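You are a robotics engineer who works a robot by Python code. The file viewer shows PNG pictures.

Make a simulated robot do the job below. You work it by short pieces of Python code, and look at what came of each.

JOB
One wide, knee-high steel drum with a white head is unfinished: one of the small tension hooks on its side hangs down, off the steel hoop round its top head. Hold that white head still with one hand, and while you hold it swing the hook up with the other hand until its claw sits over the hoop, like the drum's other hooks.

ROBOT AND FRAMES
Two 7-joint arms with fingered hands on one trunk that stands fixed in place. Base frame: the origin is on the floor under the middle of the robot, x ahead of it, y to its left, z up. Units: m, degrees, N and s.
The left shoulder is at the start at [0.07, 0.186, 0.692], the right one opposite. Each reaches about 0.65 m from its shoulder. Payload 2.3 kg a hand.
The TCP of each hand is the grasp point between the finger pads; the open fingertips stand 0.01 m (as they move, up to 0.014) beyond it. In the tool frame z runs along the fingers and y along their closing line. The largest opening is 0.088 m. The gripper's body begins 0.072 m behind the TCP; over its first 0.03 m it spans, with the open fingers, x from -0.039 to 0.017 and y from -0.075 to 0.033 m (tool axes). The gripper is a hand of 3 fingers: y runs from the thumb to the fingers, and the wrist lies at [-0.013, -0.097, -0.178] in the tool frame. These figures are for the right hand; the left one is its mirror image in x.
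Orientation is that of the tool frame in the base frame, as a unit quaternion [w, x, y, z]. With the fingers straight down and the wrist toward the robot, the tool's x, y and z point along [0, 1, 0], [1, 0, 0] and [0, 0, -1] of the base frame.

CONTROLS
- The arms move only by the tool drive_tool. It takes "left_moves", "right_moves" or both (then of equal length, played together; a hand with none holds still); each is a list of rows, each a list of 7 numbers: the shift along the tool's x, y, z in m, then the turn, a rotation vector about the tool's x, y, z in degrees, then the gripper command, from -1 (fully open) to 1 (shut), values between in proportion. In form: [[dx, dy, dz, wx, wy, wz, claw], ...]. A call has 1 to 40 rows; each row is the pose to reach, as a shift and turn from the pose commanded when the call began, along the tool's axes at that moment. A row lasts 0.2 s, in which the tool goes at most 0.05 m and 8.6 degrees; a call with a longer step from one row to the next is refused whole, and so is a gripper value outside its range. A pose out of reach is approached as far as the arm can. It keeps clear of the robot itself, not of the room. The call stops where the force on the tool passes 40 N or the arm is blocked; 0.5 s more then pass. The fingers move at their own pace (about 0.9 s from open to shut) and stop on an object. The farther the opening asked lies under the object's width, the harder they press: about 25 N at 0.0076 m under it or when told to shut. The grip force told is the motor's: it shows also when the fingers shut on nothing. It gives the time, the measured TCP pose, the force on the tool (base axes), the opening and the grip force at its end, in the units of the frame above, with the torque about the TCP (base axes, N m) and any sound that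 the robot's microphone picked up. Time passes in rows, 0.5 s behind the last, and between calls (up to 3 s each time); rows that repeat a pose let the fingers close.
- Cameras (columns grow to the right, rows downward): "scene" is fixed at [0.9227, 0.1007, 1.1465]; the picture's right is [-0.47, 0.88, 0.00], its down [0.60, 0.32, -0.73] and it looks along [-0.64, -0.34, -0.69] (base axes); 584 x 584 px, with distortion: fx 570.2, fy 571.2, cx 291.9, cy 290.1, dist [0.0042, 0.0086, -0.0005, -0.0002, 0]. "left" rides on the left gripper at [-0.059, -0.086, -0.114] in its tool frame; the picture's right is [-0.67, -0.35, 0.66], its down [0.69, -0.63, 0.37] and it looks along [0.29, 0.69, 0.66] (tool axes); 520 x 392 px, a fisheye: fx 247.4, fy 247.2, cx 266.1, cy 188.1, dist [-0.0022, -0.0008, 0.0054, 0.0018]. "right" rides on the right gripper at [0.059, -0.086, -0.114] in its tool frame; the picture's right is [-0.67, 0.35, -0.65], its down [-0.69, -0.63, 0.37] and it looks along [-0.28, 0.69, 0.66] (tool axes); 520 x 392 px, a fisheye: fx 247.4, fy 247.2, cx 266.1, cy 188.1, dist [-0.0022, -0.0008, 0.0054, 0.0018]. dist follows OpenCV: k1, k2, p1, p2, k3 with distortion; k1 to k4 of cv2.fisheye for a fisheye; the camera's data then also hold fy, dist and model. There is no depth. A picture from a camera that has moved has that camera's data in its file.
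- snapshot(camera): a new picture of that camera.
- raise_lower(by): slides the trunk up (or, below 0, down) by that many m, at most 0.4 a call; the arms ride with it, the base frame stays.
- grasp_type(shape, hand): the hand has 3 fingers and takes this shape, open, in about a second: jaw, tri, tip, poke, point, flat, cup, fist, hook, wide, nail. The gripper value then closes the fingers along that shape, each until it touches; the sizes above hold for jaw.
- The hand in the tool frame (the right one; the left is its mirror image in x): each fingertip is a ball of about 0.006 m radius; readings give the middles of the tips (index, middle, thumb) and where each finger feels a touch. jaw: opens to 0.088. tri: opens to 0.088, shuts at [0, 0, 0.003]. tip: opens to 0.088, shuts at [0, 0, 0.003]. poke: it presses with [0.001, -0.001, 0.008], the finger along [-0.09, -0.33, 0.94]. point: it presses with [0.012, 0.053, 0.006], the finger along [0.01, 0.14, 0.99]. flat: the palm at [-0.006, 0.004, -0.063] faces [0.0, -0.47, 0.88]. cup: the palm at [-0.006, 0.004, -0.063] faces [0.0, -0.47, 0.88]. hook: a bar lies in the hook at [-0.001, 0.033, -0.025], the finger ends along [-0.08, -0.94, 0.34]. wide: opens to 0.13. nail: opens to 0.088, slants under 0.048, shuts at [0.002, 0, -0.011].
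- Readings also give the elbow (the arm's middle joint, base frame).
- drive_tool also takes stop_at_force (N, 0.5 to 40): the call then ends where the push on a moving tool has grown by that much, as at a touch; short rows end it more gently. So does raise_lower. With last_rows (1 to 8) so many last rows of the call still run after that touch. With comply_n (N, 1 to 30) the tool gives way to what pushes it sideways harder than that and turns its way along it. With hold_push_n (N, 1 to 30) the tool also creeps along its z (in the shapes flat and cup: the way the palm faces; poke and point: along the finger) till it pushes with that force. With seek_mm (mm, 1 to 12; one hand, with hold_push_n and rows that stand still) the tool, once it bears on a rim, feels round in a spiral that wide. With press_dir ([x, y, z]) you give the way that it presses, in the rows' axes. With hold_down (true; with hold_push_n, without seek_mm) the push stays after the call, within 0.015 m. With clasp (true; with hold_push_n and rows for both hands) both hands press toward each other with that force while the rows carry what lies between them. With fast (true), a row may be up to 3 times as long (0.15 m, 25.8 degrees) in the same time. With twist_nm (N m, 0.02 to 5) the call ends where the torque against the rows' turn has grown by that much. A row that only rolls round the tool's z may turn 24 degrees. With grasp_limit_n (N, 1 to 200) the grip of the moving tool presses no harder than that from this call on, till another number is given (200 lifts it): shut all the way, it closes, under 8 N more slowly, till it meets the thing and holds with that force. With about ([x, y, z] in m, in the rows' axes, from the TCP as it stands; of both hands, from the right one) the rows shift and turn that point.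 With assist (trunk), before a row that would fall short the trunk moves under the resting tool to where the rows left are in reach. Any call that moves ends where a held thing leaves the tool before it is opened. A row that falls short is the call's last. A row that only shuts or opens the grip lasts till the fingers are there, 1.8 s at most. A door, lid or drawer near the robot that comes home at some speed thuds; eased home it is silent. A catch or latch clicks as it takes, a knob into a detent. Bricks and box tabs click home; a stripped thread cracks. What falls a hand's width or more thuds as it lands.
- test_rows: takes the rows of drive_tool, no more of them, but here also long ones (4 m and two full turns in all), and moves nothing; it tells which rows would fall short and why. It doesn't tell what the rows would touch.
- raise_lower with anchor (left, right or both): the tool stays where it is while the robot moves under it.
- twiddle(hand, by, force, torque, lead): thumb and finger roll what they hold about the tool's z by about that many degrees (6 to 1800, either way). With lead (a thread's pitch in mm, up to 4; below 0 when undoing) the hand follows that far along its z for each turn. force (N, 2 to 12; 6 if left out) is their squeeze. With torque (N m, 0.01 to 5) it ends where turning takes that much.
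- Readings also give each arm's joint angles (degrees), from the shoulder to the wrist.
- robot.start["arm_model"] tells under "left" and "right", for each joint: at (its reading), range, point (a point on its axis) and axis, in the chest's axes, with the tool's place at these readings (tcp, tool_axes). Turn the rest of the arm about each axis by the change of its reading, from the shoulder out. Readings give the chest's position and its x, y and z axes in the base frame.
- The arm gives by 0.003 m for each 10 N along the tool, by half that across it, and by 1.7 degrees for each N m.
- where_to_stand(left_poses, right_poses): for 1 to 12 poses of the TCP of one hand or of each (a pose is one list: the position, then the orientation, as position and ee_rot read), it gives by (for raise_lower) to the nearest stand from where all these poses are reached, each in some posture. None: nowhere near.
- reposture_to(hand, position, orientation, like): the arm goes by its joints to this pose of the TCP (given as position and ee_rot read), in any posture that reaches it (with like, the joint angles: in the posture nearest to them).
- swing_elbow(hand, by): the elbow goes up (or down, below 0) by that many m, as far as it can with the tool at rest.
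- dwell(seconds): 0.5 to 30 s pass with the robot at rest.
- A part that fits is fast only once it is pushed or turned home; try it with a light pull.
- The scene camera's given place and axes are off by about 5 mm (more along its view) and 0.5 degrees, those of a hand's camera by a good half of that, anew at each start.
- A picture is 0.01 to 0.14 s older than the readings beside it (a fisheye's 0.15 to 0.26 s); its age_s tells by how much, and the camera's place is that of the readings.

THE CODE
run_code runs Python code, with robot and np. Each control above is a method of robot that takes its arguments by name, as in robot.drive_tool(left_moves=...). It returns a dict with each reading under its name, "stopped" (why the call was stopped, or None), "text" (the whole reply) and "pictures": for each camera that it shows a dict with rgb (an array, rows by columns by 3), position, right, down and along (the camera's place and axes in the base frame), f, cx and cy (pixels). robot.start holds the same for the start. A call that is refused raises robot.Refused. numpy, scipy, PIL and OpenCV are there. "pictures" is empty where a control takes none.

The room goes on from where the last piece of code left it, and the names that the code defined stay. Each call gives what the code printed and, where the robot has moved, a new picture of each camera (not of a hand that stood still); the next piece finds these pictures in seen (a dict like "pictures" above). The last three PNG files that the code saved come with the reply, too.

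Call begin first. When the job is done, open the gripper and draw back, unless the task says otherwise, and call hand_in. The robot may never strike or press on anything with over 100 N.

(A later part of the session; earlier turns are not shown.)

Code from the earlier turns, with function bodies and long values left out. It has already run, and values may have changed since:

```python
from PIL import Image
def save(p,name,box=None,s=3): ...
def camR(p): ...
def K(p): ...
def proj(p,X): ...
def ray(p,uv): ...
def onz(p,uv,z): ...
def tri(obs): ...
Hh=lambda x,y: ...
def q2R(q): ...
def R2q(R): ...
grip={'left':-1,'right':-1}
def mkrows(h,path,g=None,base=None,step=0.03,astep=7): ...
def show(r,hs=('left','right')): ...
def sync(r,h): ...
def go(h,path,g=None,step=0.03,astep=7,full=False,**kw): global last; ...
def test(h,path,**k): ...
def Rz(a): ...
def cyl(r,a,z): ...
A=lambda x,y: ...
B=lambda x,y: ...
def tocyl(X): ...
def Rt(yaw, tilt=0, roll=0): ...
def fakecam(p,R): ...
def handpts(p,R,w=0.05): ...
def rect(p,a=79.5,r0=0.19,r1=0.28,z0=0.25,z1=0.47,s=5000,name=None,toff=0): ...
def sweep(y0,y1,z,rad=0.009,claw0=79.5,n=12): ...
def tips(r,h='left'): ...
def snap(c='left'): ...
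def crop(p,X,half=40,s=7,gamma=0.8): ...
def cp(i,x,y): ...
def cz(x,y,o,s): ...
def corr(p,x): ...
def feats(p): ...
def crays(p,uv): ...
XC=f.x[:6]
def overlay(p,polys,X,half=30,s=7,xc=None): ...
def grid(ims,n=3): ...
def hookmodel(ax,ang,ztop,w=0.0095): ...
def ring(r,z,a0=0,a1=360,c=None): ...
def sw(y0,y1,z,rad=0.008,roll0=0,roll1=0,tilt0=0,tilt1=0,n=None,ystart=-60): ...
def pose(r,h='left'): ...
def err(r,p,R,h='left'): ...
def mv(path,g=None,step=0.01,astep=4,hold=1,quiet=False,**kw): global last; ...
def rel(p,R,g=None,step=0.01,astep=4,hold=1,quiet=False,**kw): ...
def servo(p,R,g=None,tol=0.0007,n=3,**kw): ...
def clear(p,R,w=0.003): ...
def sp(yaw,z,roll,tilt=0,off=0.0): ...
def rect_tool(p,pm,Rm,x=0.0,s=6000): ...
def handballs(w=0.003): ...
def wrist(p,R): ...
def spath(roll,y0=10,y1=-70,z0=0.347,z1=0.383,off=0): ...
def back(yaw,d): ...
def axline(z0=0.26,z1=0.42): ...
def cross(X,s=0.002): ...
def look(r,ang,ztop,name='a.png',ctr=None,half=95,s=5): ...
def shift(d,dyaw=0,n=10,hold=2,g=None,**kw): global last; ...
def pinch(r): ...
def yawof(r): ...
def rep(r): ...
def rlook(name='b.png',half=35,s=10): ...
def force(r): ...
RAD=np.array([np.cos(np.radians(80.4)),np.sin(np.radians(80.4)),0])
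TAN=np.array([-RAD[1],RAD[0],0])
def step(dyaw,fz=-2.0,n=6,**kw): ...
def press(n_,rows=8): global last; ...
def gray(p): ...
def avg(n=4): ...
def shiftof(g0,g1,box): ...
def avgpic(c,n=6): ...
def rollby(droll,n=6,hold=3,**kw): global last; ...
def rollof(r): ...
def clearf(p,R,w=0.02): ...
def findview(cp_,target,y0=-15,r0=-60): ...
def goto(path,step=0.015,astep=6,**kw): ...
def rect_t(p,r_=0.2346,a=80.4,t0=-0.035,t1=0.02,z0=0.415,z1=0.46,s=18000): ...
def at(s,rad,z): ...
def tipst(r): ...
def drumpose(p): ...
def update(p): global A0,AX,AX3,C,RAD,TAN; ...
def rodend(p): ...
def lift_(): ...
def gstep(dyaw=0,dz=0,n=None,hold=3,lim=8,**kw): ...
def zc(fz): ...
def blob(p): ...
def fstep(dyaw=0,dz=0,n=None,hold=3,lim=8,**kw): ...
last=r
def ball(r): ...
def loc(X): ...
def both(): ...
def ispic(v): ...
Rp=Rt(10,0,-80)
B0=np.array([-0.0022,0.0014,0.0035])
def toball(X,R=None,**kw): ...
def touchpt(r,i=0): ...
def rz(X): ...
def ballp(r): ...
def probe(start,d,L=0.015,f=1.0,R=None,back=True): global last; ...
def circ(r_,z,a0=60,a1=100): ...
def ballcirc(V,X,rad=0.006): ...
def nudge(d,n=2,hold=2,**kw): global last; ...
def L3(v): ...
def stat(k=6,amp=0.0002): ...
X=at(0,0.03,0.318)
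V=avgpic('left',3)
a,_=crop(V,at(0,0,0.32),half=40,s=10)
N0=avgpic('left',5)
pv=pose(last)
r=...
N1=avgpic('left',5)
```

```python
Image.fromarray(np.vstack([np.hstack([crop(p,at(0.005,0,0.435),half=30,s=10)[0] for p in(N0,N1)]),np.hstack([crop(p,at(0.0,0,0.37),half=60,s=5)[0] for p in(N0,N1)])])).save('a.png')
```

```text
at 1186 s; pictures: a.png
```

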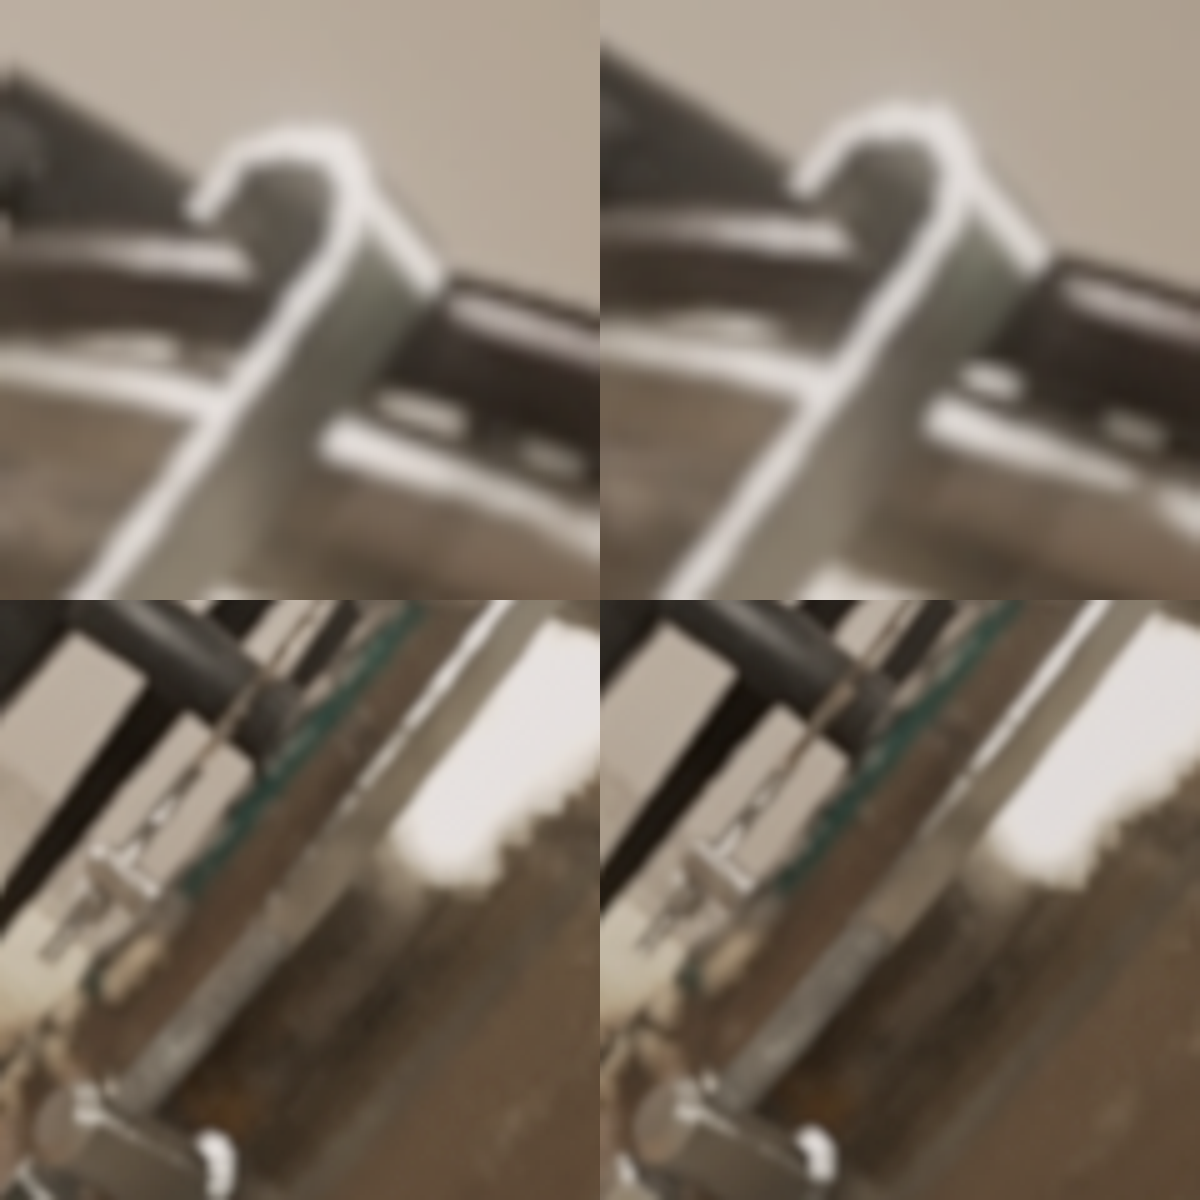

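```python
S0,R0_=0.001,-0.0005
def orb(phi,rho,z): return at(S0-rho*np.sin(np.radians(phi)),R0_+rho*np.cos(np.radians(phi)),z)
def strokes(z,k=1,sgn=-1,rho=0.0094,span=65,lim=8,quiet=False):
    """sgn -1: clockwise seen from above (looser); starts and ends at orb(0,0.019,z)"""
    global last
    home=orb(0,0.019,z);pm,Rm=pose(last);pts=[]
    for _ in range(k):
        a0=-sgn*span
        pts+=[orb(a0*0.6,0.018,z),orb(a0,0.015,z),orb(a0,rho+0.001,z)]
        pts+=[orb(a,rho,z) for a in np.linspace(a0,-a0,9)]
        pts+=[orb(-a0,rho+0.002,z),orb(-a0,0.016,z),orb(-a0*0.55,0.019,z),home]
    rows=[[*map(float,Rm.T@(p-home)),0,0,0,float(grip['left'])] for p in pts]
    r=robot.drive_tool(left_moves=rows,stop_at_force=lim);last=r
    if not quiet or r['stopped']: print(r['t'],r['stopped'],loc(ballp(r)),'RF',r['right_force'][2],[l for l in r['text'].split('\n') if 'sound' in l or 'heard' in l])
    return r
def gohome(z):
    for _ in range(2): toball(orb(0,0.019,z))
def nutpic():
    rel(*pv,quiet=True);rel(*pv,quiet=True);return avgpic('left',4)
def nutrect(p): return rect(corr(p,XC),a=A0,r0=0.222,r1=0.250,z0=0.29,z1=0.345,s=12000)
gohome(0.3165)
for i in range(3):
    r=strokes(0.3165)
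    if r['stopped']: break
N2=nutpic()
Image.fromarray(np.hstack([nutrect(p) for p in(N0,N1,N2)])).save('a.png');print(lift_(),blob(snap('scene')))
```

```text
1194.5 None [-0.0011  0.0203  0.3196] RF 10.2 []
1199.3 None [0.0005 0.0183 0.3184] RF 8.9 []
1204.0 None [-0.0002  0.0201  0.3173] RF 9.4 []
29.6 (364.98, 389.91)
at 1209 s; pictures: scene, a.png
```

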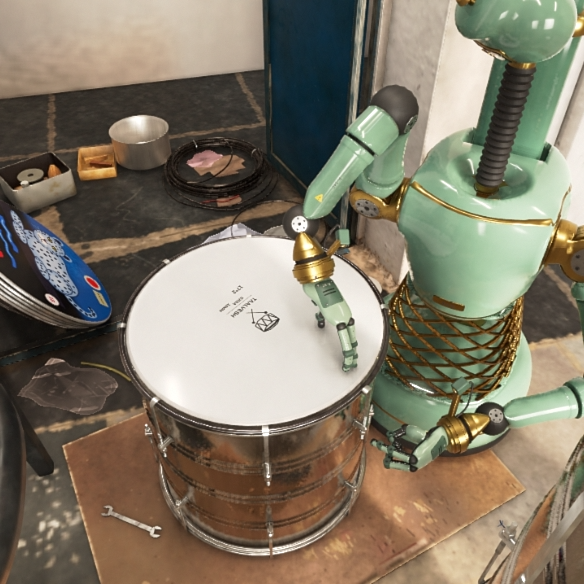

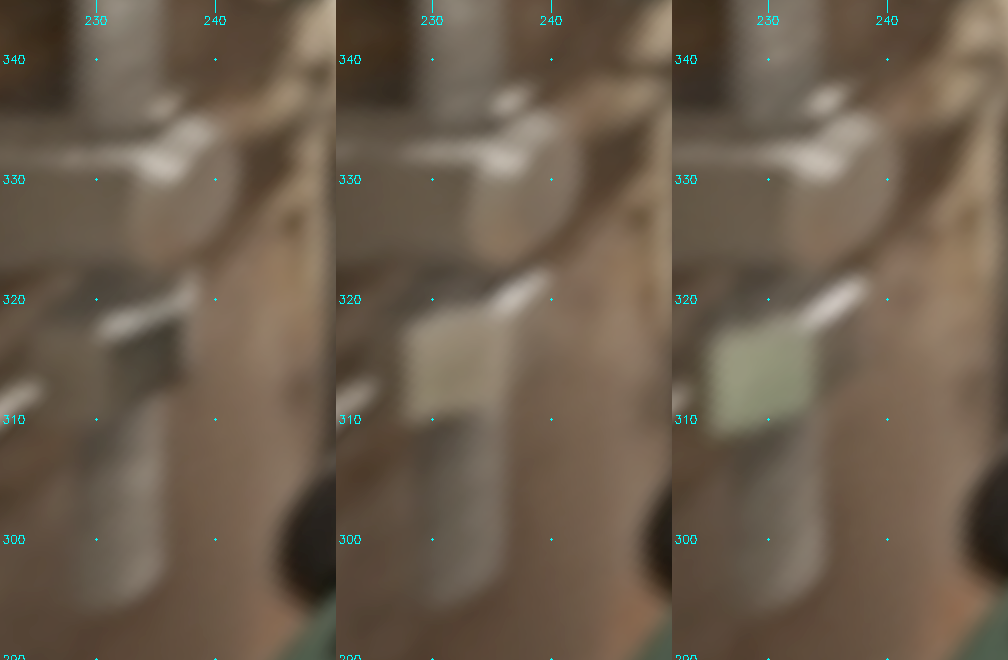

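```python
z=0.3155;gohome(z);cur=orb(0,0.019,z);ims=[]
def goc(p,n=1,hold=2):
    global cur
    r=nudge(p-cur,n=n,hold=hold,stop_at_force=8);cur=p;return r
goc(orb(40,0.018,z),3,0);goc(orb(65,0.015,z),2,0)
for a in np.linspace(65,-65,9):
    r=goc(orb(a,0.0094,z),2);t=touchpt(r)
    print(int(a),(r['stopped'] or '')[:20],'ballp',loc(ballp(r)),'ball',loc(ball(r)),'touch',None if t is None else loc(t),'F',np.round(L3(force(r)),1))
    ims.append(crop(snap(),at(0,0,0.316),half=20,s=8)[0])
goc(orb(-65,0.016,z),2,0);goc(orb(-35,0.019,z),2,0);goc(orb(0,0.019,z),3,1)
Image.fromarray(np.vstack([np.hstack(ims[i:i+3]) for i in(0,3,6)])).save('a.png')
```

```text
65  ballp [-0.0085  0.0027  0.3129] ball [-0.0117  0.0035  0.3133] touch [-0.0062 -0.0008  0.3141] F [-1.7  0.3 -0.1]
48  ballp [-0.0065  0.0069  0.3131] ball [-0.008   0.0082  0.3128] touch [-0.0039  0.003   0.3152] F [-3.5  0.3  0.1]
32  ballp [-0.0029  0.0082  0.3133] ball [0.0015 0.0094 0.3121] touch [0.0022 0.006  0.3145] F [ 0.   0.2 -0.5]
16  ballp [-0.0007  0.0085  0.3133] ball [-0.0045  0.0085  0.3133] touch [-0.003   0.0044  0.3157] F [-0.5  0.6 -0.7]
0  ballp [-0.0006  0.0092  0.3135] ball [-0.0014  0.0086  0.3136] touch [0.0005 0.0066 0.3157] F [ 0.1  0.8 -0.5]
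-16  ballp [0.0037 0.0088 0.3134] ball [0.0039 0.0097 0.3125] touch [0.0015 0.0057 0.3152] F [-0.1  0.1 -0. ]
-32  ballp [0.0065 0.0068 0.3128] ball [0.0034 0.0082 0.3127] touch [0.002  0.0044 0.3166] F [ 0.3  0.6 -0.5]
-48  ballp [0.0083 0.0062 0.315 ] ball [0.008  0.0063 0.315 ] touch [0.0031 0.0037 0.3156] F [ 0.5  0.2 -0.2]
-65  ballp [0.0099 0.0026 0.3132] ball [0.0081 0.0028 0.3129] touch [0.0052 0.0019 0.3158] F [ 0.7  0.7 -0.3]
at 1235 s; pictures: scene, left, a.png
```

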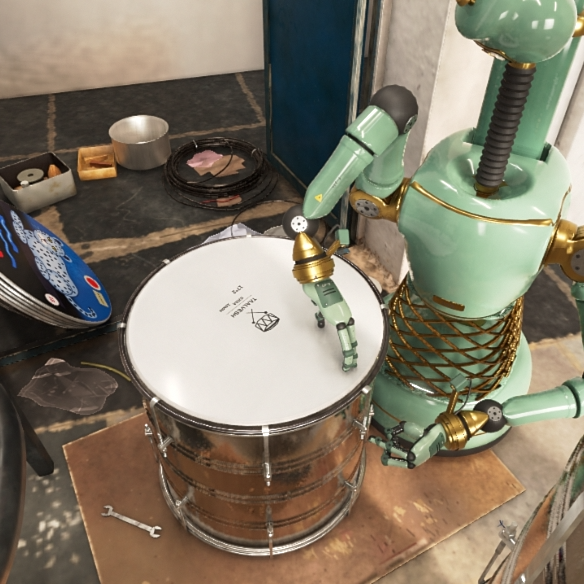

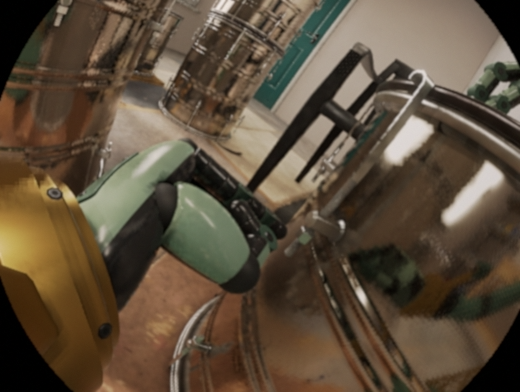

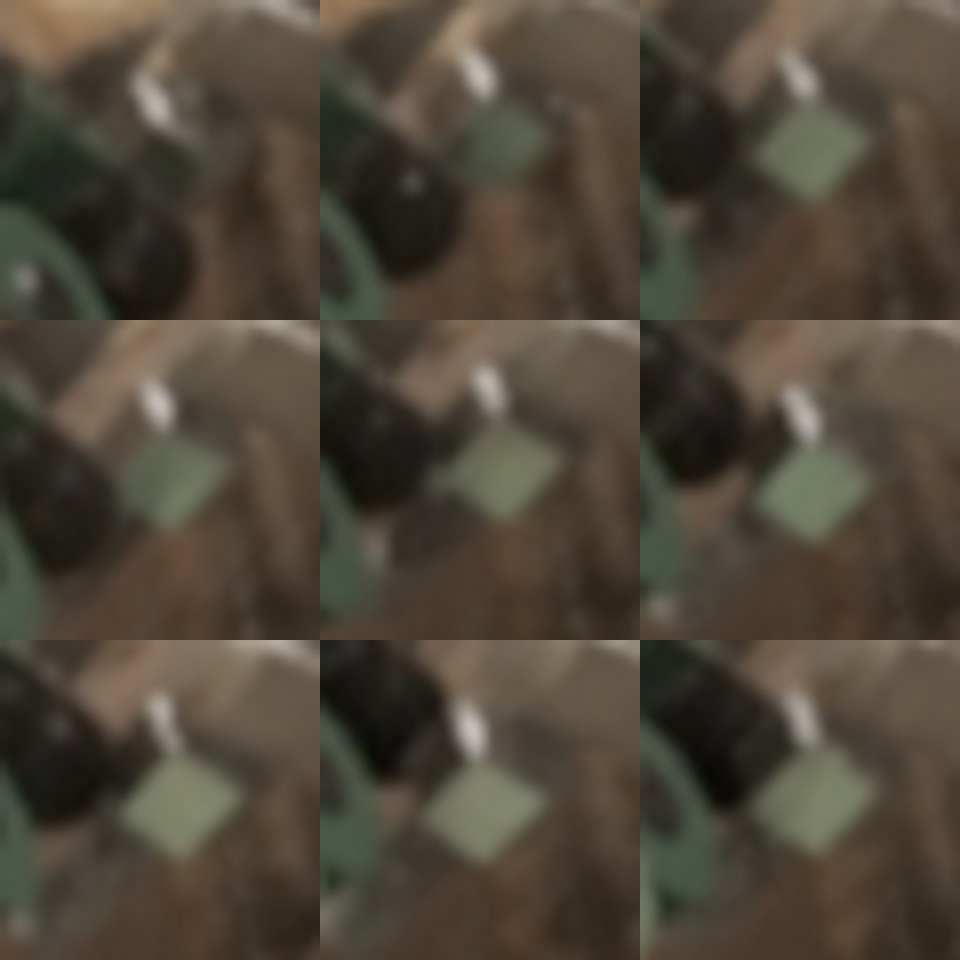

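```python
def slowstroke(z,rho,sgn=-1,span=60,n=9):
    global cur
    gohome(z);cur=orb(0,0.019,z);ims=[];a0=-sgn*span
    goc(orb(a0*0.6,0.018,z),3,0);goc(orb(a0,0.015,z),2,0)
    for a in np.linspace(a0,-a0,n):
        r=goc(orb(a,rho,z),2);t=touchpt(r)
        print(int(a),(r['stopped'] or '')[:20],'ballp',loc(ballp(r)),'ball',loc(ball(r)),'touch',None if t is None else loc(t),'F',np.round(L3(force(r)),1))
        ims.append(crop(snap(),at(0,0,0.316),half=20,s=8)[0])
    goc(orb(-a0,0.016,z),2,0);goc(orb(-a0*.55,0.019,z),2,0);goc(orb(0,0.019,z),3,1)
    Image.fromarray(np.vstack([np.hstack(ims[i:i+3]) for i in(0,3,6)])).save('a.png')
slowstroke(0.3175,0.0076)
```

```text
60  ballp [-0.0063  0.0067  0.319 ] ball [-0.0107  0.0065  0.3189] touch [-0.0056  0.0015  0.3205] F [-2.5  1.3 -0.2]
45  ballp [-0.0058  0.0056  0.3169] ball [-0.0116  0.0063  0.3171] touch [-0.0053  0.0014  0.3185] F [-7.5  1.1 -0.7]
30  ballp [-0.0006  0.0078  0.3184] ball [0.0043 0.0099 0.3167] touch [0.0019 0.0059 0.3157] F [-3.7  1.8 -0.1]
15  ballp [0.0007 0.0094 0.318 ] ball [-0.0015  0.0101  0.318 ] touch [0.0014 0.0057 0.3184] F [ 1.5  3.6 -0.2]
0  ballp [0.0023 0.0093 0.3171] ball [-0.0082  0.0104  0.3185] touch [-0.0034  0.0032  0.3208] F [-0.1  2.3 -0.3]
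-15  ballp [0.0039 0.0083 0.3179] ball [0.0022 0.0089 0.3188] touch [0.0004 0.0046 0.3184] F [ 0.7  1.2 -0.4]
-30  ballp [0.0051 0.0071 0.3176] ball [0.0045 0.0074 0.3165] touch [0.0022 0.0026 0.3172] F [0.1 1.4 0. ]
-45  ballp [0.0084 0.0073 0.3179] ball [0.0068 0.0064 0.3176] touch [0.0032 0.0032 0.3176] F [ 0.3  1.4 -0.2]
-60  ballp [0.0079 0.0054 0.3172] ball [0.0069 0.006  0.3175] touch [0.0035 0.0034 0.3168] F [1.  2.2 0.9]
at 1261 s; pictures: scene, left, a.png
```

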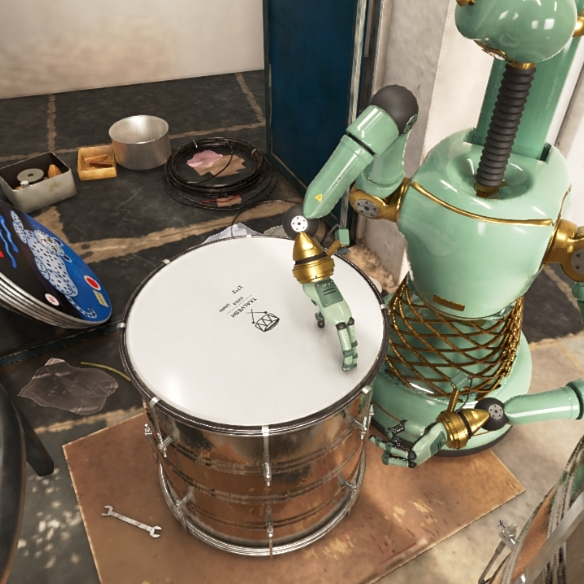

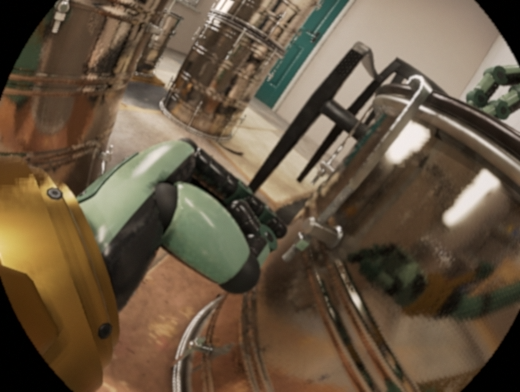

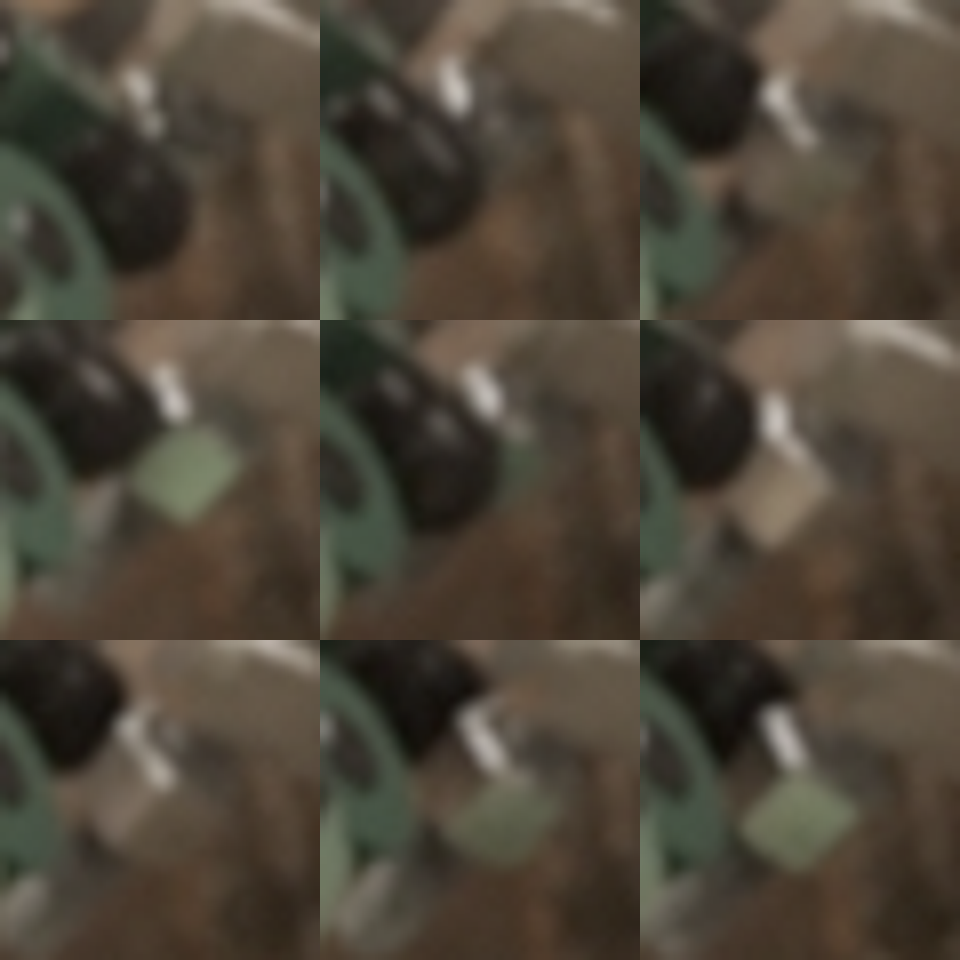

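```python
for j in range(2):
    gohome(0.317)
    for i in range(3):
        r=strokes(0.317,rho=0.0080,span=55,lim=10)
        if r['stopped']: break
    if r['stopped']: nudge(RAD*0.012,n=4);break
N3=nutpic()
Image.fromarray(np.hstack([nutrect(p) for p in(N0,N2,N3)])).save('a.png');print(lift_(),blob(snap('scene')))
```

```text
1268.8 None [0.0029 0.0187 0.3184] RF 10.1 []
1273.3 None [0.0035 0.0208 0.3177] RF 9.8 []
1277.8 None [0.005  0.0201 0.3166] RF 9.6 []
1283.1 stopped in row 11 (left hand): the force on the tool changed by as much as was asked; the commanded pose now lies on the row's line, as far along as the tool got [-0.0025  0.0091  0.3176] RF 10.0 []
30.0 (364.86, 390.08)
at 1290 s; pictures: scene, left, a.png
```

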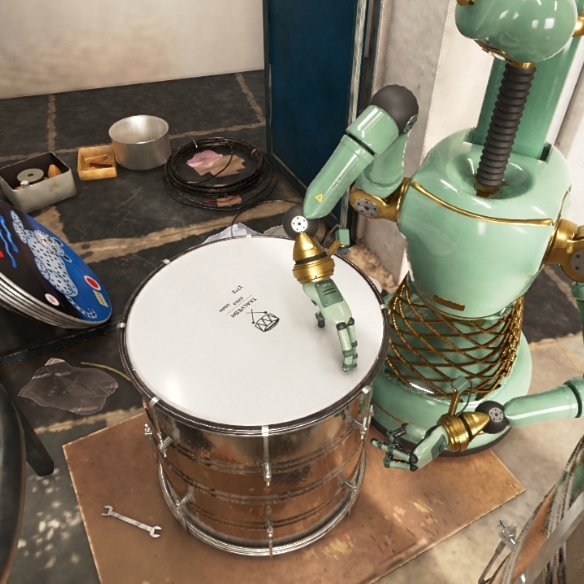

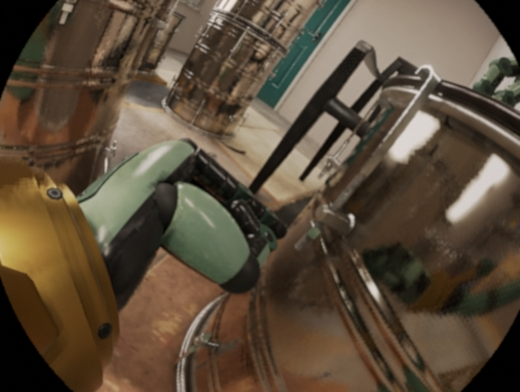

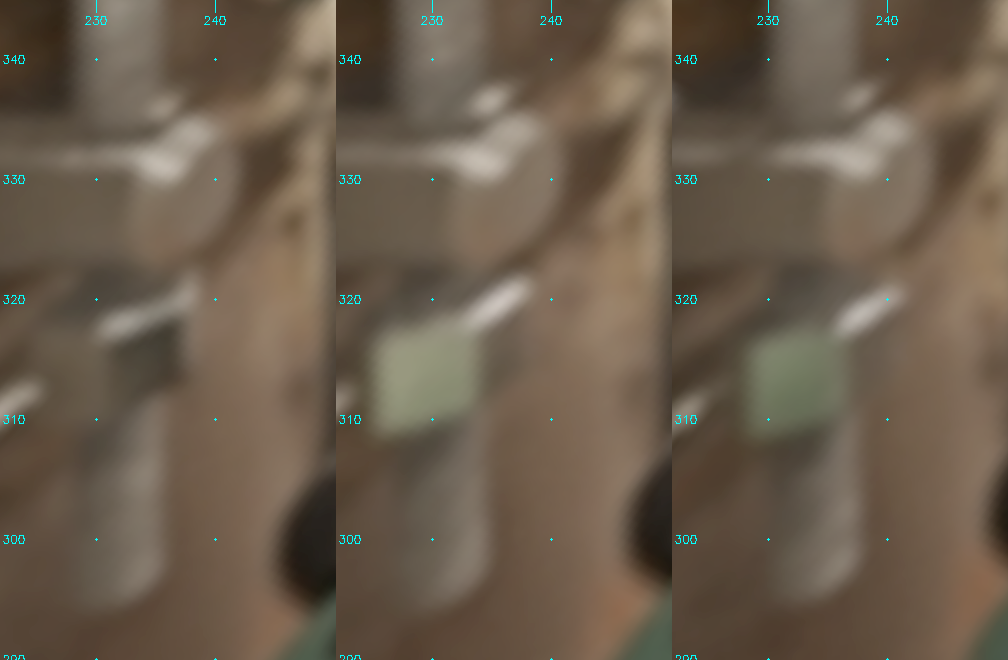

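```python
update(avgpic('scene',4))
def sidepts(z,rho=0.0080,rs=0.0085,a0=5,deep=0.006):
    pts=[orb(a0,0.014,z),orb(a0,rho+0.001,z)]
    pts+=[orb(a,rho+(rs-rho)*max(0,-a)/90,z) for a in np.linspace(a0,-90,7)]
    e=pts[-1]
    pts+=[e-RAD*deep/2,e-RAD*deep,e-RAD*deep-TAN*0.004,e-RAD*deep/2-TAN*0.007,e+RAD*0.004-TAN*0.007,orb(-45,0.018,z),orb(0,0.019,z)]
    return pts
z=0.316;gohome(z);cur=orb(0,0.019,z);ims=[]
for i,p in enumerate(sidepts(z)):
    r=goc(p,2);t=touchpt(r)
    print(i,(r['stopped'] or '')[:20],'ballp',loc(ballp(r)),'ball',loc(ball(r)),'touch',None if t is None else loc(t),'F',np.round(L3(force(r)),1))
    if 1<=i<=12: ims.append(crop(snap(),at(0,0,0.316),half=20,s=7)[0])
Image.fromarray(np.vstack([np.hstack(ims[i:i+4]) for i in(0,4,8)])).save('a.png')
```

```text
drum shift [1.0201 1.414 ] 0.34551249774741766 res 0.42229504094648634 AX [ 0.3895 -0.0474]
0  ballp [-0.0008  0.0148  0.318 ] ball [-0.0028  0.0154  0.318 ] touch None F [-0.3  0.5 -0.2]
1  ballp [-0.0002  0.0093  0.3162] ball [-0.0027  0.0097  0.3159] touch [-0.0026  0.0047  0.3167] F [0.  1.  0.3]
2  ballp [-0.0001  0.0088  0.3165] ball [-0.002   0.0088  0.3169] touch [-0.0012  0.0049  0.3167] F [0.1 2.2 0.4]
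3  ballp [0.0028 0.0088 0.3157] ball [0.0023 0.0095 0.3146] touch [0.0028 0.0055 0.3152] F [-0.5  1.8  0.2]
4  ballp [0.0043 0.0091 0.316 ] ball [0.0057 0.0102 0.315 ] touch [0.0026 0.0052 0.3153] F [-0.2  0.5  0.2]
5  ballp [0.0065 0.0064 0.3177] ball [0.0079 0.0075 0.3167] touch [0.0057 0.0037 0.317 ] F [0.7 0.7 0.1]
6  ballp [0.0067 0.0055 0.3178] ball [0.0081 0.0066 0.3168] touch [0.0047 0.0035 0.3173] F [0.3 0.9 0.1]
7  ballp [0.0094 0.0028 0.3164] ball [0.0095 0.0033 0.3159] touch [0.0051 0.0034 0.3152] F [ 0.6 -0.   0.2]
8  ballp [ 0.0098 -0.0002  0.3174] ball [ 0.0088 -0.0002  0.3171] touch [0.0043 0.0029 0.3178] F [ 2.6  1.3 -0.1]
9  ballp [ 0.01   -0.0032  0.3166] ball [ 0.0114 -0.0025  0.3153] touch [0.0051 0.0028 0.3176] F [ 1.   0.5 -0.3]
10  ballp [ 0.0114 -0.0057  0.3175] ball [ 0.0104 -0.0059  0.3178] touch [0.0059 0.002  0.3197] F [3.5 1.  0.2]
11  ballp [ 0.013  -0.0074  0.3167] ball [ 0.0103 -0.0062  0.317 ] touch [0.0056 0.0014 0.3198] F [ 2.5  0.7 -0.6]
12  ballp [ 0.016  -0.0032  0.3177] ball [ 0.0132 -0.0021  0.318 ] touch None F [-0.2 -0.4 -0.2]
13  ballp [0.0161 0.0025 0.3178] ball [0.0151 0.0035 0.3173] touch None F [-0.3  0.4  0.3]
14  ballp [0.0148 0.0126 0.316 ] ball [0.0138 0.0136 0.3155] touch None F [ 0.1 -0.   0.2]
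15  ballp [0.0023 0.0176 0.3169] ball [0.0013 0.0187 0.3164] touch None F [ 0.1 -0.1 -0.1]
at 1323 s; pictures: scene, left, a.png
```

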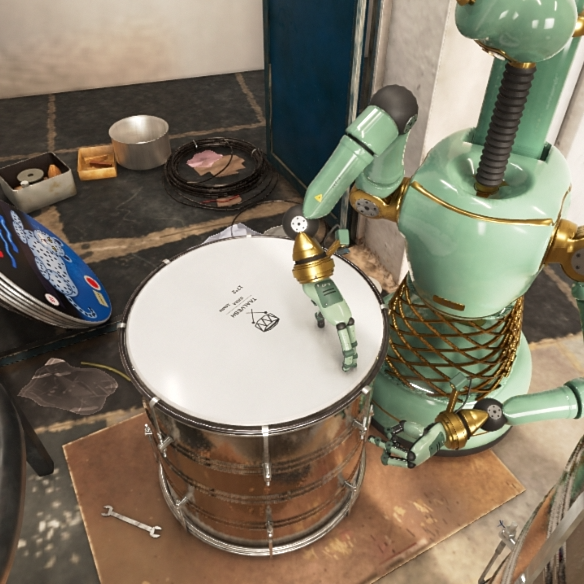

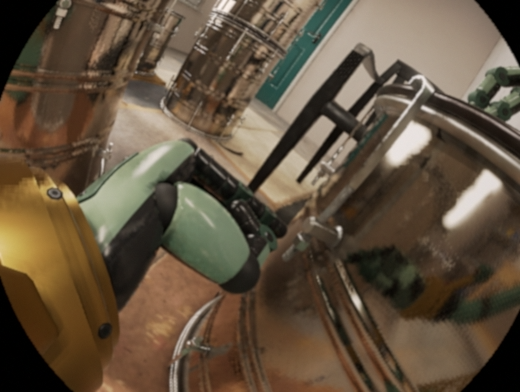

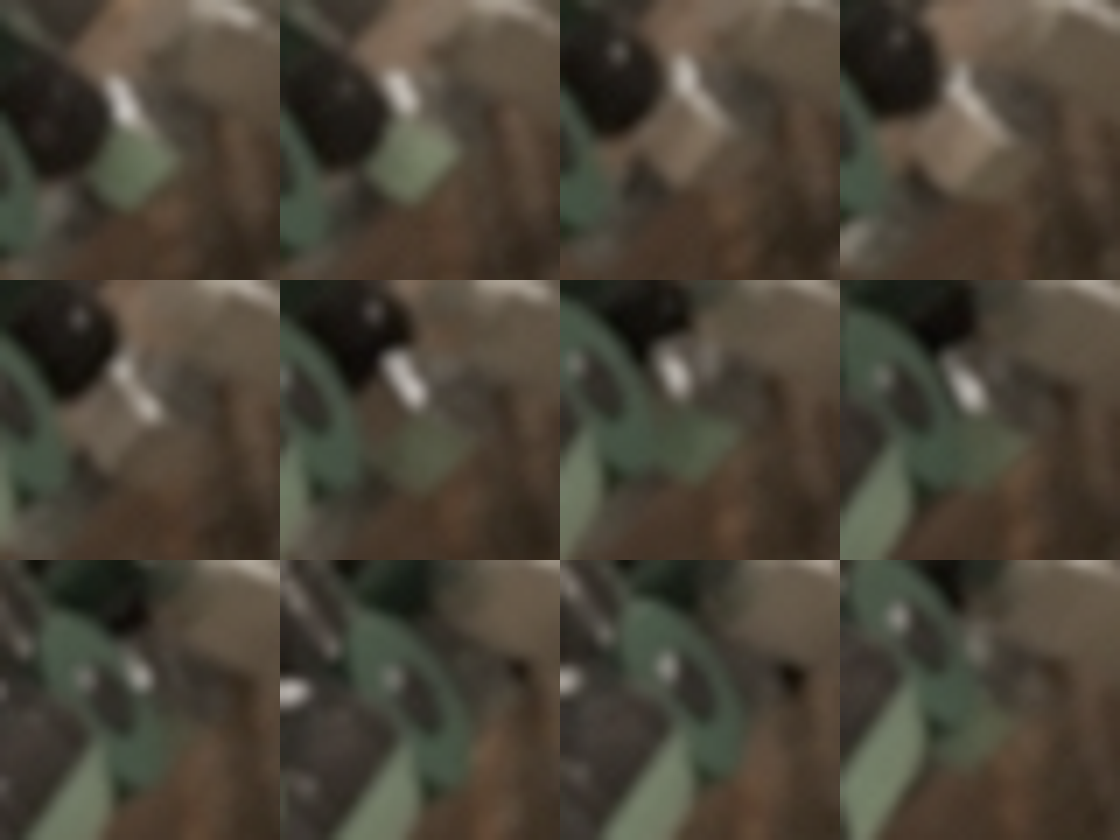

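```python
nudge(RAD*0.03,n=4)
for roll in(-55,-70,-85):
    print('roll',roll)
    for yaw in(45,35,20,-9,-40,-55,-65):
        p,R=sp(yaw,0.3155,roll);print('  ',yaw,clear(p,R,0.011),clear(p,R,0.022).min(),np.round(wrist(p,R),3))
for roll in(-55,-70,-85):
    p0,R0=sp(-9,0.3155,roll)
    test('left',[(p0+RAD*0.04,R0),sp(35,0.3155,roll),sp(-9,0.3155,roll),sp(-55,0.3155,roll)],base=pose(last))
```

```text
roll -55
   45 [ 22.  32.  46.  51.  35.   3.   4.  15.  36.  26. -22.] -22.0 [ 0.211 -0.006  0.409]
   35 [ 21.  31.  45.  52.  40.   5.   8.  23.  50.  41. -10.] -10.0 [0.221 0.025 0.409]
   20 [18. 28. 43. 52. 46.  7. 13. 33. 64. 61. 16.] 5.0 [0.245 0.066 0.409]
   -9 [13. 19. 33. 45. 46. 13. 23. 46. 65. 88. 56.] 13.0 [0.318 0.122 0.409]
   -40 [ 7.  7. 17. 29. 30. 19. 30. 51. 51. 97. 82.] 4.0 [0.415 0.134 0.409]
   -55 [ 3.  2.  8. 19. 20. 21. 32. 50. 40. 93. 87.] -2.0 [0.461 0.121 0.409]
   -65 [-1. -2.  2. 11. 12. 23. 32. 47. 31. 87. 88.] -6.0 [0.49  0.106 0.409]
roll -70
   45 [22. 33. 48. 52. 37.  3.  5. 20. 45. 37.  1.] -1.0 [0.198 0.007 0.365]
   35 [21. 32. 48. 53. 43.  5.  9. 28. 59. 55. 19.] 1.0 [0.21  0.04  0.365]
   20 [18. 29. 47. 53. 49.  7. 15. 38. 72. 79. 45.] 5.0 [0.239 0.083 0.365]
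   -9 [ 13.  20.  38.  46.  47.  13.  25.  52.  74. 108.  84.] 13.0 [0.321 0.14  0.365]
   -40 [  7.   9.  21.  29.  30.  19.  32.  56.  59. 116. 105.] 4.0 [0.427 0.149 0.365]
   -55 [  4.   3.  12.  19.  20.  22.  33.  54.  47. 110. 107.] -1.0 [0.477 0.132 0.365]
   -65 [  0.  -1.   5.  12.  13.  23.  33.  51.  37. 103. 105.] -5.0 [0.507 0.114 0.365]
roll -85
   45 [22. 34. 50. 51. 38.  3.  6. 22. 48. 41. 32.] -1.0 [0.193 0.012 0.318]
   35 [21. 33. 50. 52. 43.  5. 10. 30. 63. 59. 50.] 1.0 [0.206 0.046 0.318]
   20 [18. 30. 49. 52. 50.  7. 16. 41. 75. 83. 74.] 5.0 [0.236 0.09  0.318]
   -9 [ 13.  21.  40.  44.  45.  13.  26.  55.  77. 112. 110.] 13.0 [0.322 0.147 0.318]
   -40 [  7.  10.  24.  28.  29.  19.  32.  59.  63. 119. 128.] 4.0 [0.432 0.154 0.318]
   -55 [  5.   4.  14.  18.  19.  22.  34.  56.  50. 113. 127.] 0.0 [0.483 0.136 0.318]
   -65 [  1.   0.   7.  11.  12.  23.  34.  53.  40. 106. 124.] -4.0 [0.513 0.117 0.318]
every row is in reach
left fingertips at the last pose, as now bent (base frame): [[0.389, -0.048, 0.318], [0.419, -0.022, 0.335], [0.41, -0.028, 0.342]]
every row is in reach
left fingertips at the last pose, as now bent (base frame): [[0.389, -0.048, 0.318], [0.422, -0.02, 0.324], [0.415, -0.025, 0.334]]
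left hand would fall short: row 23, 24 (row 23: the arm is stretched; short by 0.001 m and 5.0 degrees; the last pose is in reach with the trunk moved by -0.1 m; with assist the robot looks for a place from which the rows are in reach)
left fingertips at the last pose, as now bent (base frame): [[0.39, -0.047, 0.318], [0.422, -0.02, 0.313], [0.417, -0.023, 0.325]]
at 1328 s; pictures: scene, left
```

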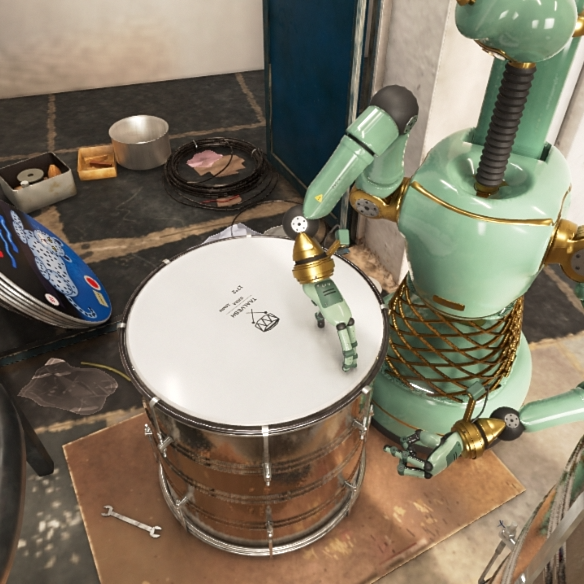

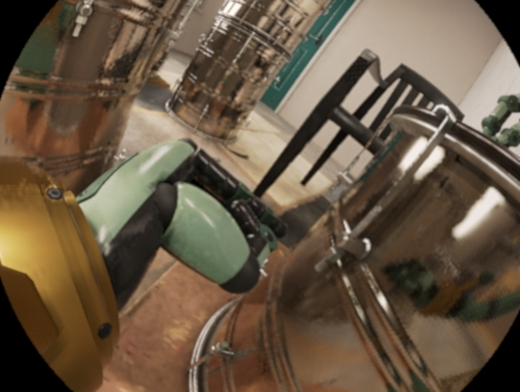

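```python
ZN=0.3155;RL=-75
p0,R0=sp(-9,ZN,RL)
rel(p0+RAD*0.06,R0,stop_at_force=6)
last=robot.grasp_type(shape='tip',hand='left');grip['left']=-1
r=shift([0,0,0],n=6,g=0.5)
rel(p0+RAD*0.02,R0,stop_at_force=4)
rel(p0,R0,step=0.003,stop_at_force=3);rep(last)
print([loc(t) for t in tips(last)])
V=avgpic('left',3);a,_=crop(V,at(0,0,0.32),half=45,s=9);Image.fromarray(a).save('a.png')
```

```text
1331.2 None [0.3993, 0.0161, 0.3171] err [-0.3  1.4  0.8] [0.  0.1 0. ] F [0.1, 0.1, 0.1] w 0.0002 gf 0.2 touch None J [ 37.  44. 113.  91. -27. -17. -22.] RF 10.6 10
1335.5  pinch [0.3989 0.0136 0.3166] yaw -8.8 F [-0.24, -0.12, -0.12] T [-0.02, 0.01, -0.03] w 0.0217 gf 0.2 touch None J [ 37.  44. 113.  91. -27. -17. -22.] RF 10.64 10 []
1337.9 None [0.3931, -0.0244, 0.3171] err [-0.1  0.4  0.8] [-0.1  0.  -0.3] F [0.7, -0.4, -0.5] w 0.0217 gf 0.0 touch None J [ 39.  39. 108.  92. -29. -10. -21.] RF 10.0 10
1340.1 None [0.3906, -0.0461, 0.3136] err [ 0.6 -1.6 -2.7] [0.4 0.1 0.2] F [-0.3, 0.2, -0.5] w 0.0217 gf 0.1 touch None J [ 41.  36. 104.  92. -29.  -4. -20.] RF 11.1 10
1340.1  pinch [ 0.3902 -0.0485  0.3129] yaw -8.8 F [-0.3, 0.2, -0.5] T [0.01, 0.01, 0.0] w 0.0217 gf 0.1 touch None J [ 41.  36. 104.  92. -29.  -4. -20.] RF 11.1 10 []
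[array([ 0.0173, -0.0011,  0.3129]), array([-0.0021,  0.0424,  0.3175]), array([-0.0172, -0.0013,  0.3129])]
at 1341 s; pictures: scene, left, a.png
```

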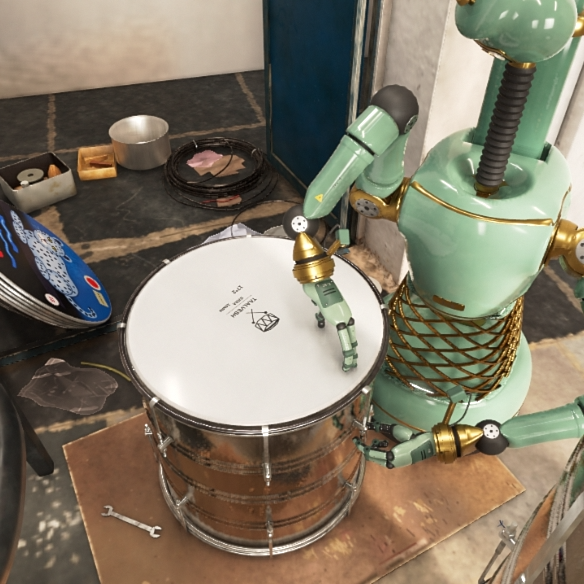

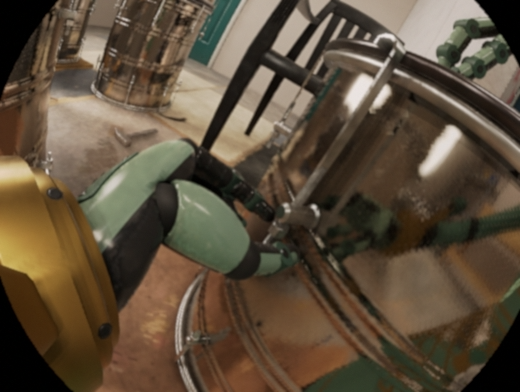

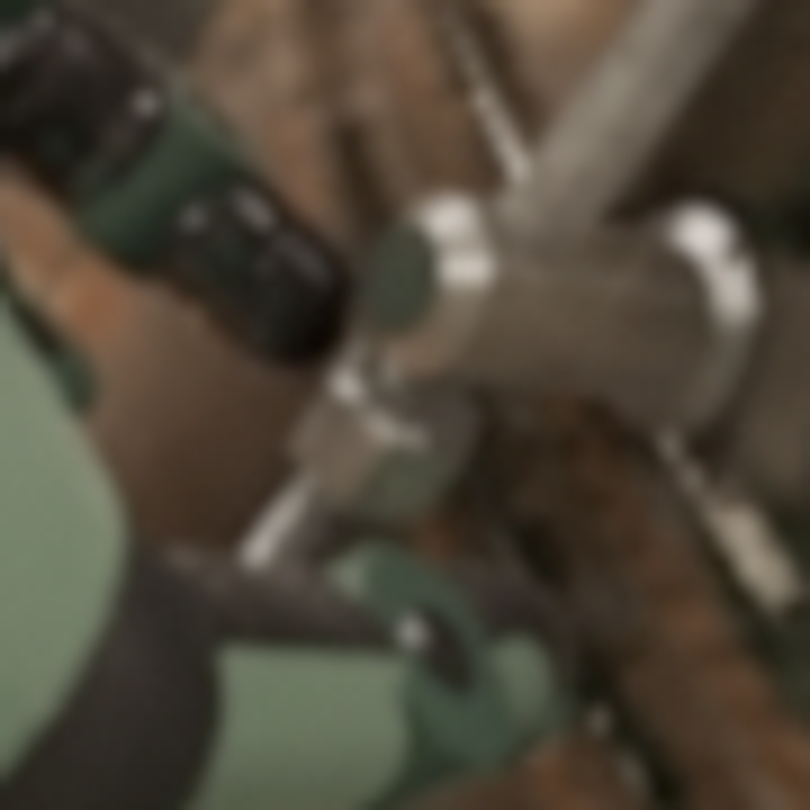

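```python
def info(r):
    t0,t2=touchpt(r,0),touchpt(r,2)
    print(r['t'],(r['stopped'] or '')[:40],'pinch',loc(pinch(r)),'yaw %.0f'%yawof(r),'w',r['left_width'],'gf',r['left_gripper_force'],'F',np.round(L3(force(r)),1),'T',r['left_wrist_torque'],'idx',None if t0 is None else loc(t0),'th',None if t2 is None else loc(t2),'RF',r['right_force'][2],[l for l in r['text'].split('\n') if 'sound' in l or 'heard' in l])
def sh(d=(0,0,0),dyaw=0,n=2,hold=2,g=None,**kw):
    global last
    pm,Rm=pose(last);piv=Rm@np.array([0,0,0.0025]);rows=[]
    for i in range(1,n+1):
        Q=Rz(dyaw*i/n);dp=np.array(d)*i/n+piv-Q@piv
        rows.append([*map(float,Rm.T@dp),*map(float,Rm.T@np.array([0,0,dyaw*i/n])),float(grip['left'] if g is None else g)])
    rows+=[rows[-1]]*hold
    r=robot.drive_tool(left_moves=rows,**kw);last=r;grip['left']=rows[-1][6];return r
info(sh([0,0,0.003]+RAD*0.0007))
info(sh(dyaw=30,n=8,stop_at_force=4))
info(sh(n=1,hold=4,g=1,grasp_limit_n=8))
V=avgpic('left',3);a,_=crop(V,at(0,0,0.32),half=45,s=9);Image.fromarray(a).save('a.png')
```

```text
1344.3  pinch [-0.0011  0.0009  0.3172] yaw -9 w 0.0217 gf 0.1 F [-0.2  0.2  0.1] T [0.05, -0.01, 0.02] idx None th None RF 9.7 []
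1346.7  pinch [-0.0004  0.0016  0.3171] yaw 21 w 0.0217 gf 0.1 F [-0.4  0.   0.2] T [-0.02, -0.01, 0.01] idx None th None RF 11.1 []
1349.1  pinch [-0.0004  0.0013  0.3174] yaw 21 w 0.0019 gf 7.7 F [-0.4 -0.3  0.3] T [0.0, 0.02, 0.04] idx [0.0036 0.002  0.3184] th [-0.005  -0.0019  0.3173] RF 11.2 []
at 1350 s; pictures: scene, left, a.png
```

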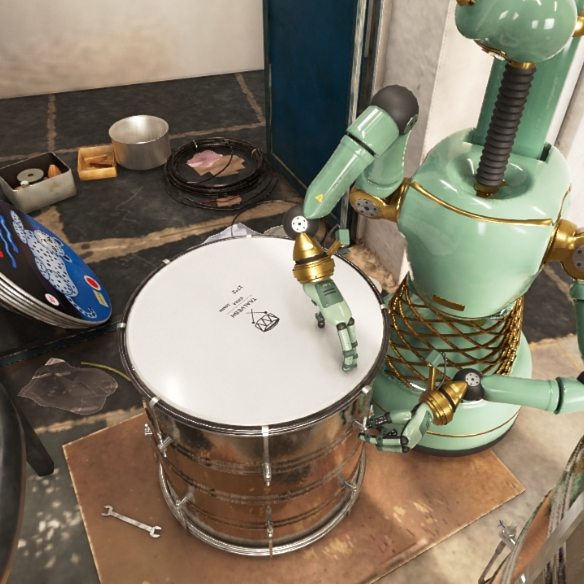

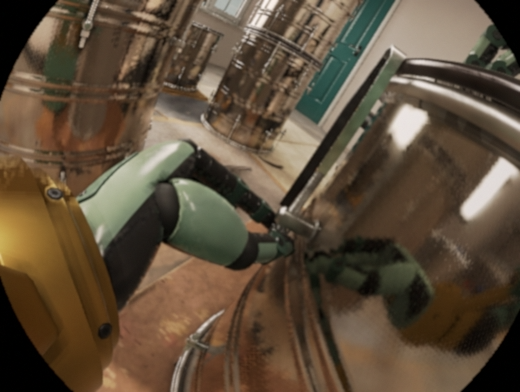

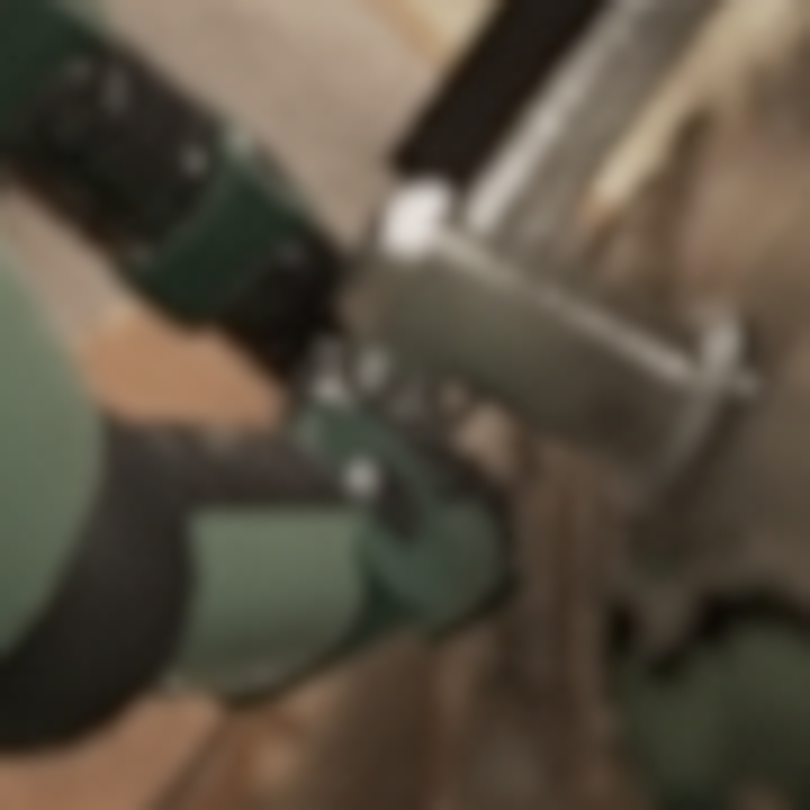

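```python
for i in range(3): info(sh(dyaw=-21,n=4,stop_at_force=7))
a1=crop(snap(),at(0,0,0.32),half=35,s=8)[0]
info(sh(n=1,hold=3,g=0.5))
a2=crop(snap(),at(0,0,0.32),half=35,s=8)[0]
Image.fromarray(np.hstack([a1,a2])).save('a.png');print(lift_())
```

```text
1353.8  pinch [0.0008 0.0005 0.3183] yaw -0 w 0.0015 gf 8.0 F [-2.  -1.2 -0.3] T [0.0, 0.04, 0.0] idx [ 0.0063 -0.001   0.3196] th [-0.0051 -0.0013  0.3194] RF 8.6 []
1355.5  pinch [0.0009 0.0004 0.3173] yaw -21 w 0.0014 gf 8.1 F [-1.3  0.3  0.2] T [0.0, -0.02, 0.02] idx [ 0.005  -0.0023  0.3199] th [-0.0052  0.0007  0.3186] RF 10.2 []
1357.1  pinch [-0.0009 -0.0007  0.3163] yaw -42 w 0.0014 gf 7.6 F [-0.3  0.9 -0.2] T [-0.02, -0.04, 0.03] idx [ 0.0017 -0.0044  0.3178] th [-0.0064  0.0022  0.3177] RF 8.8 []
1359.5  pinch [-0.0007 -0.0007  0.3163] yaw -41 w 0.0227 gf 0.1 F [ 0.  -0.1 -0.3] T [-0.03, -0.03, -0.04] idx None th None RF 9.5 []
48.3
at 1361 s; pictures: scene, left, a.png
```

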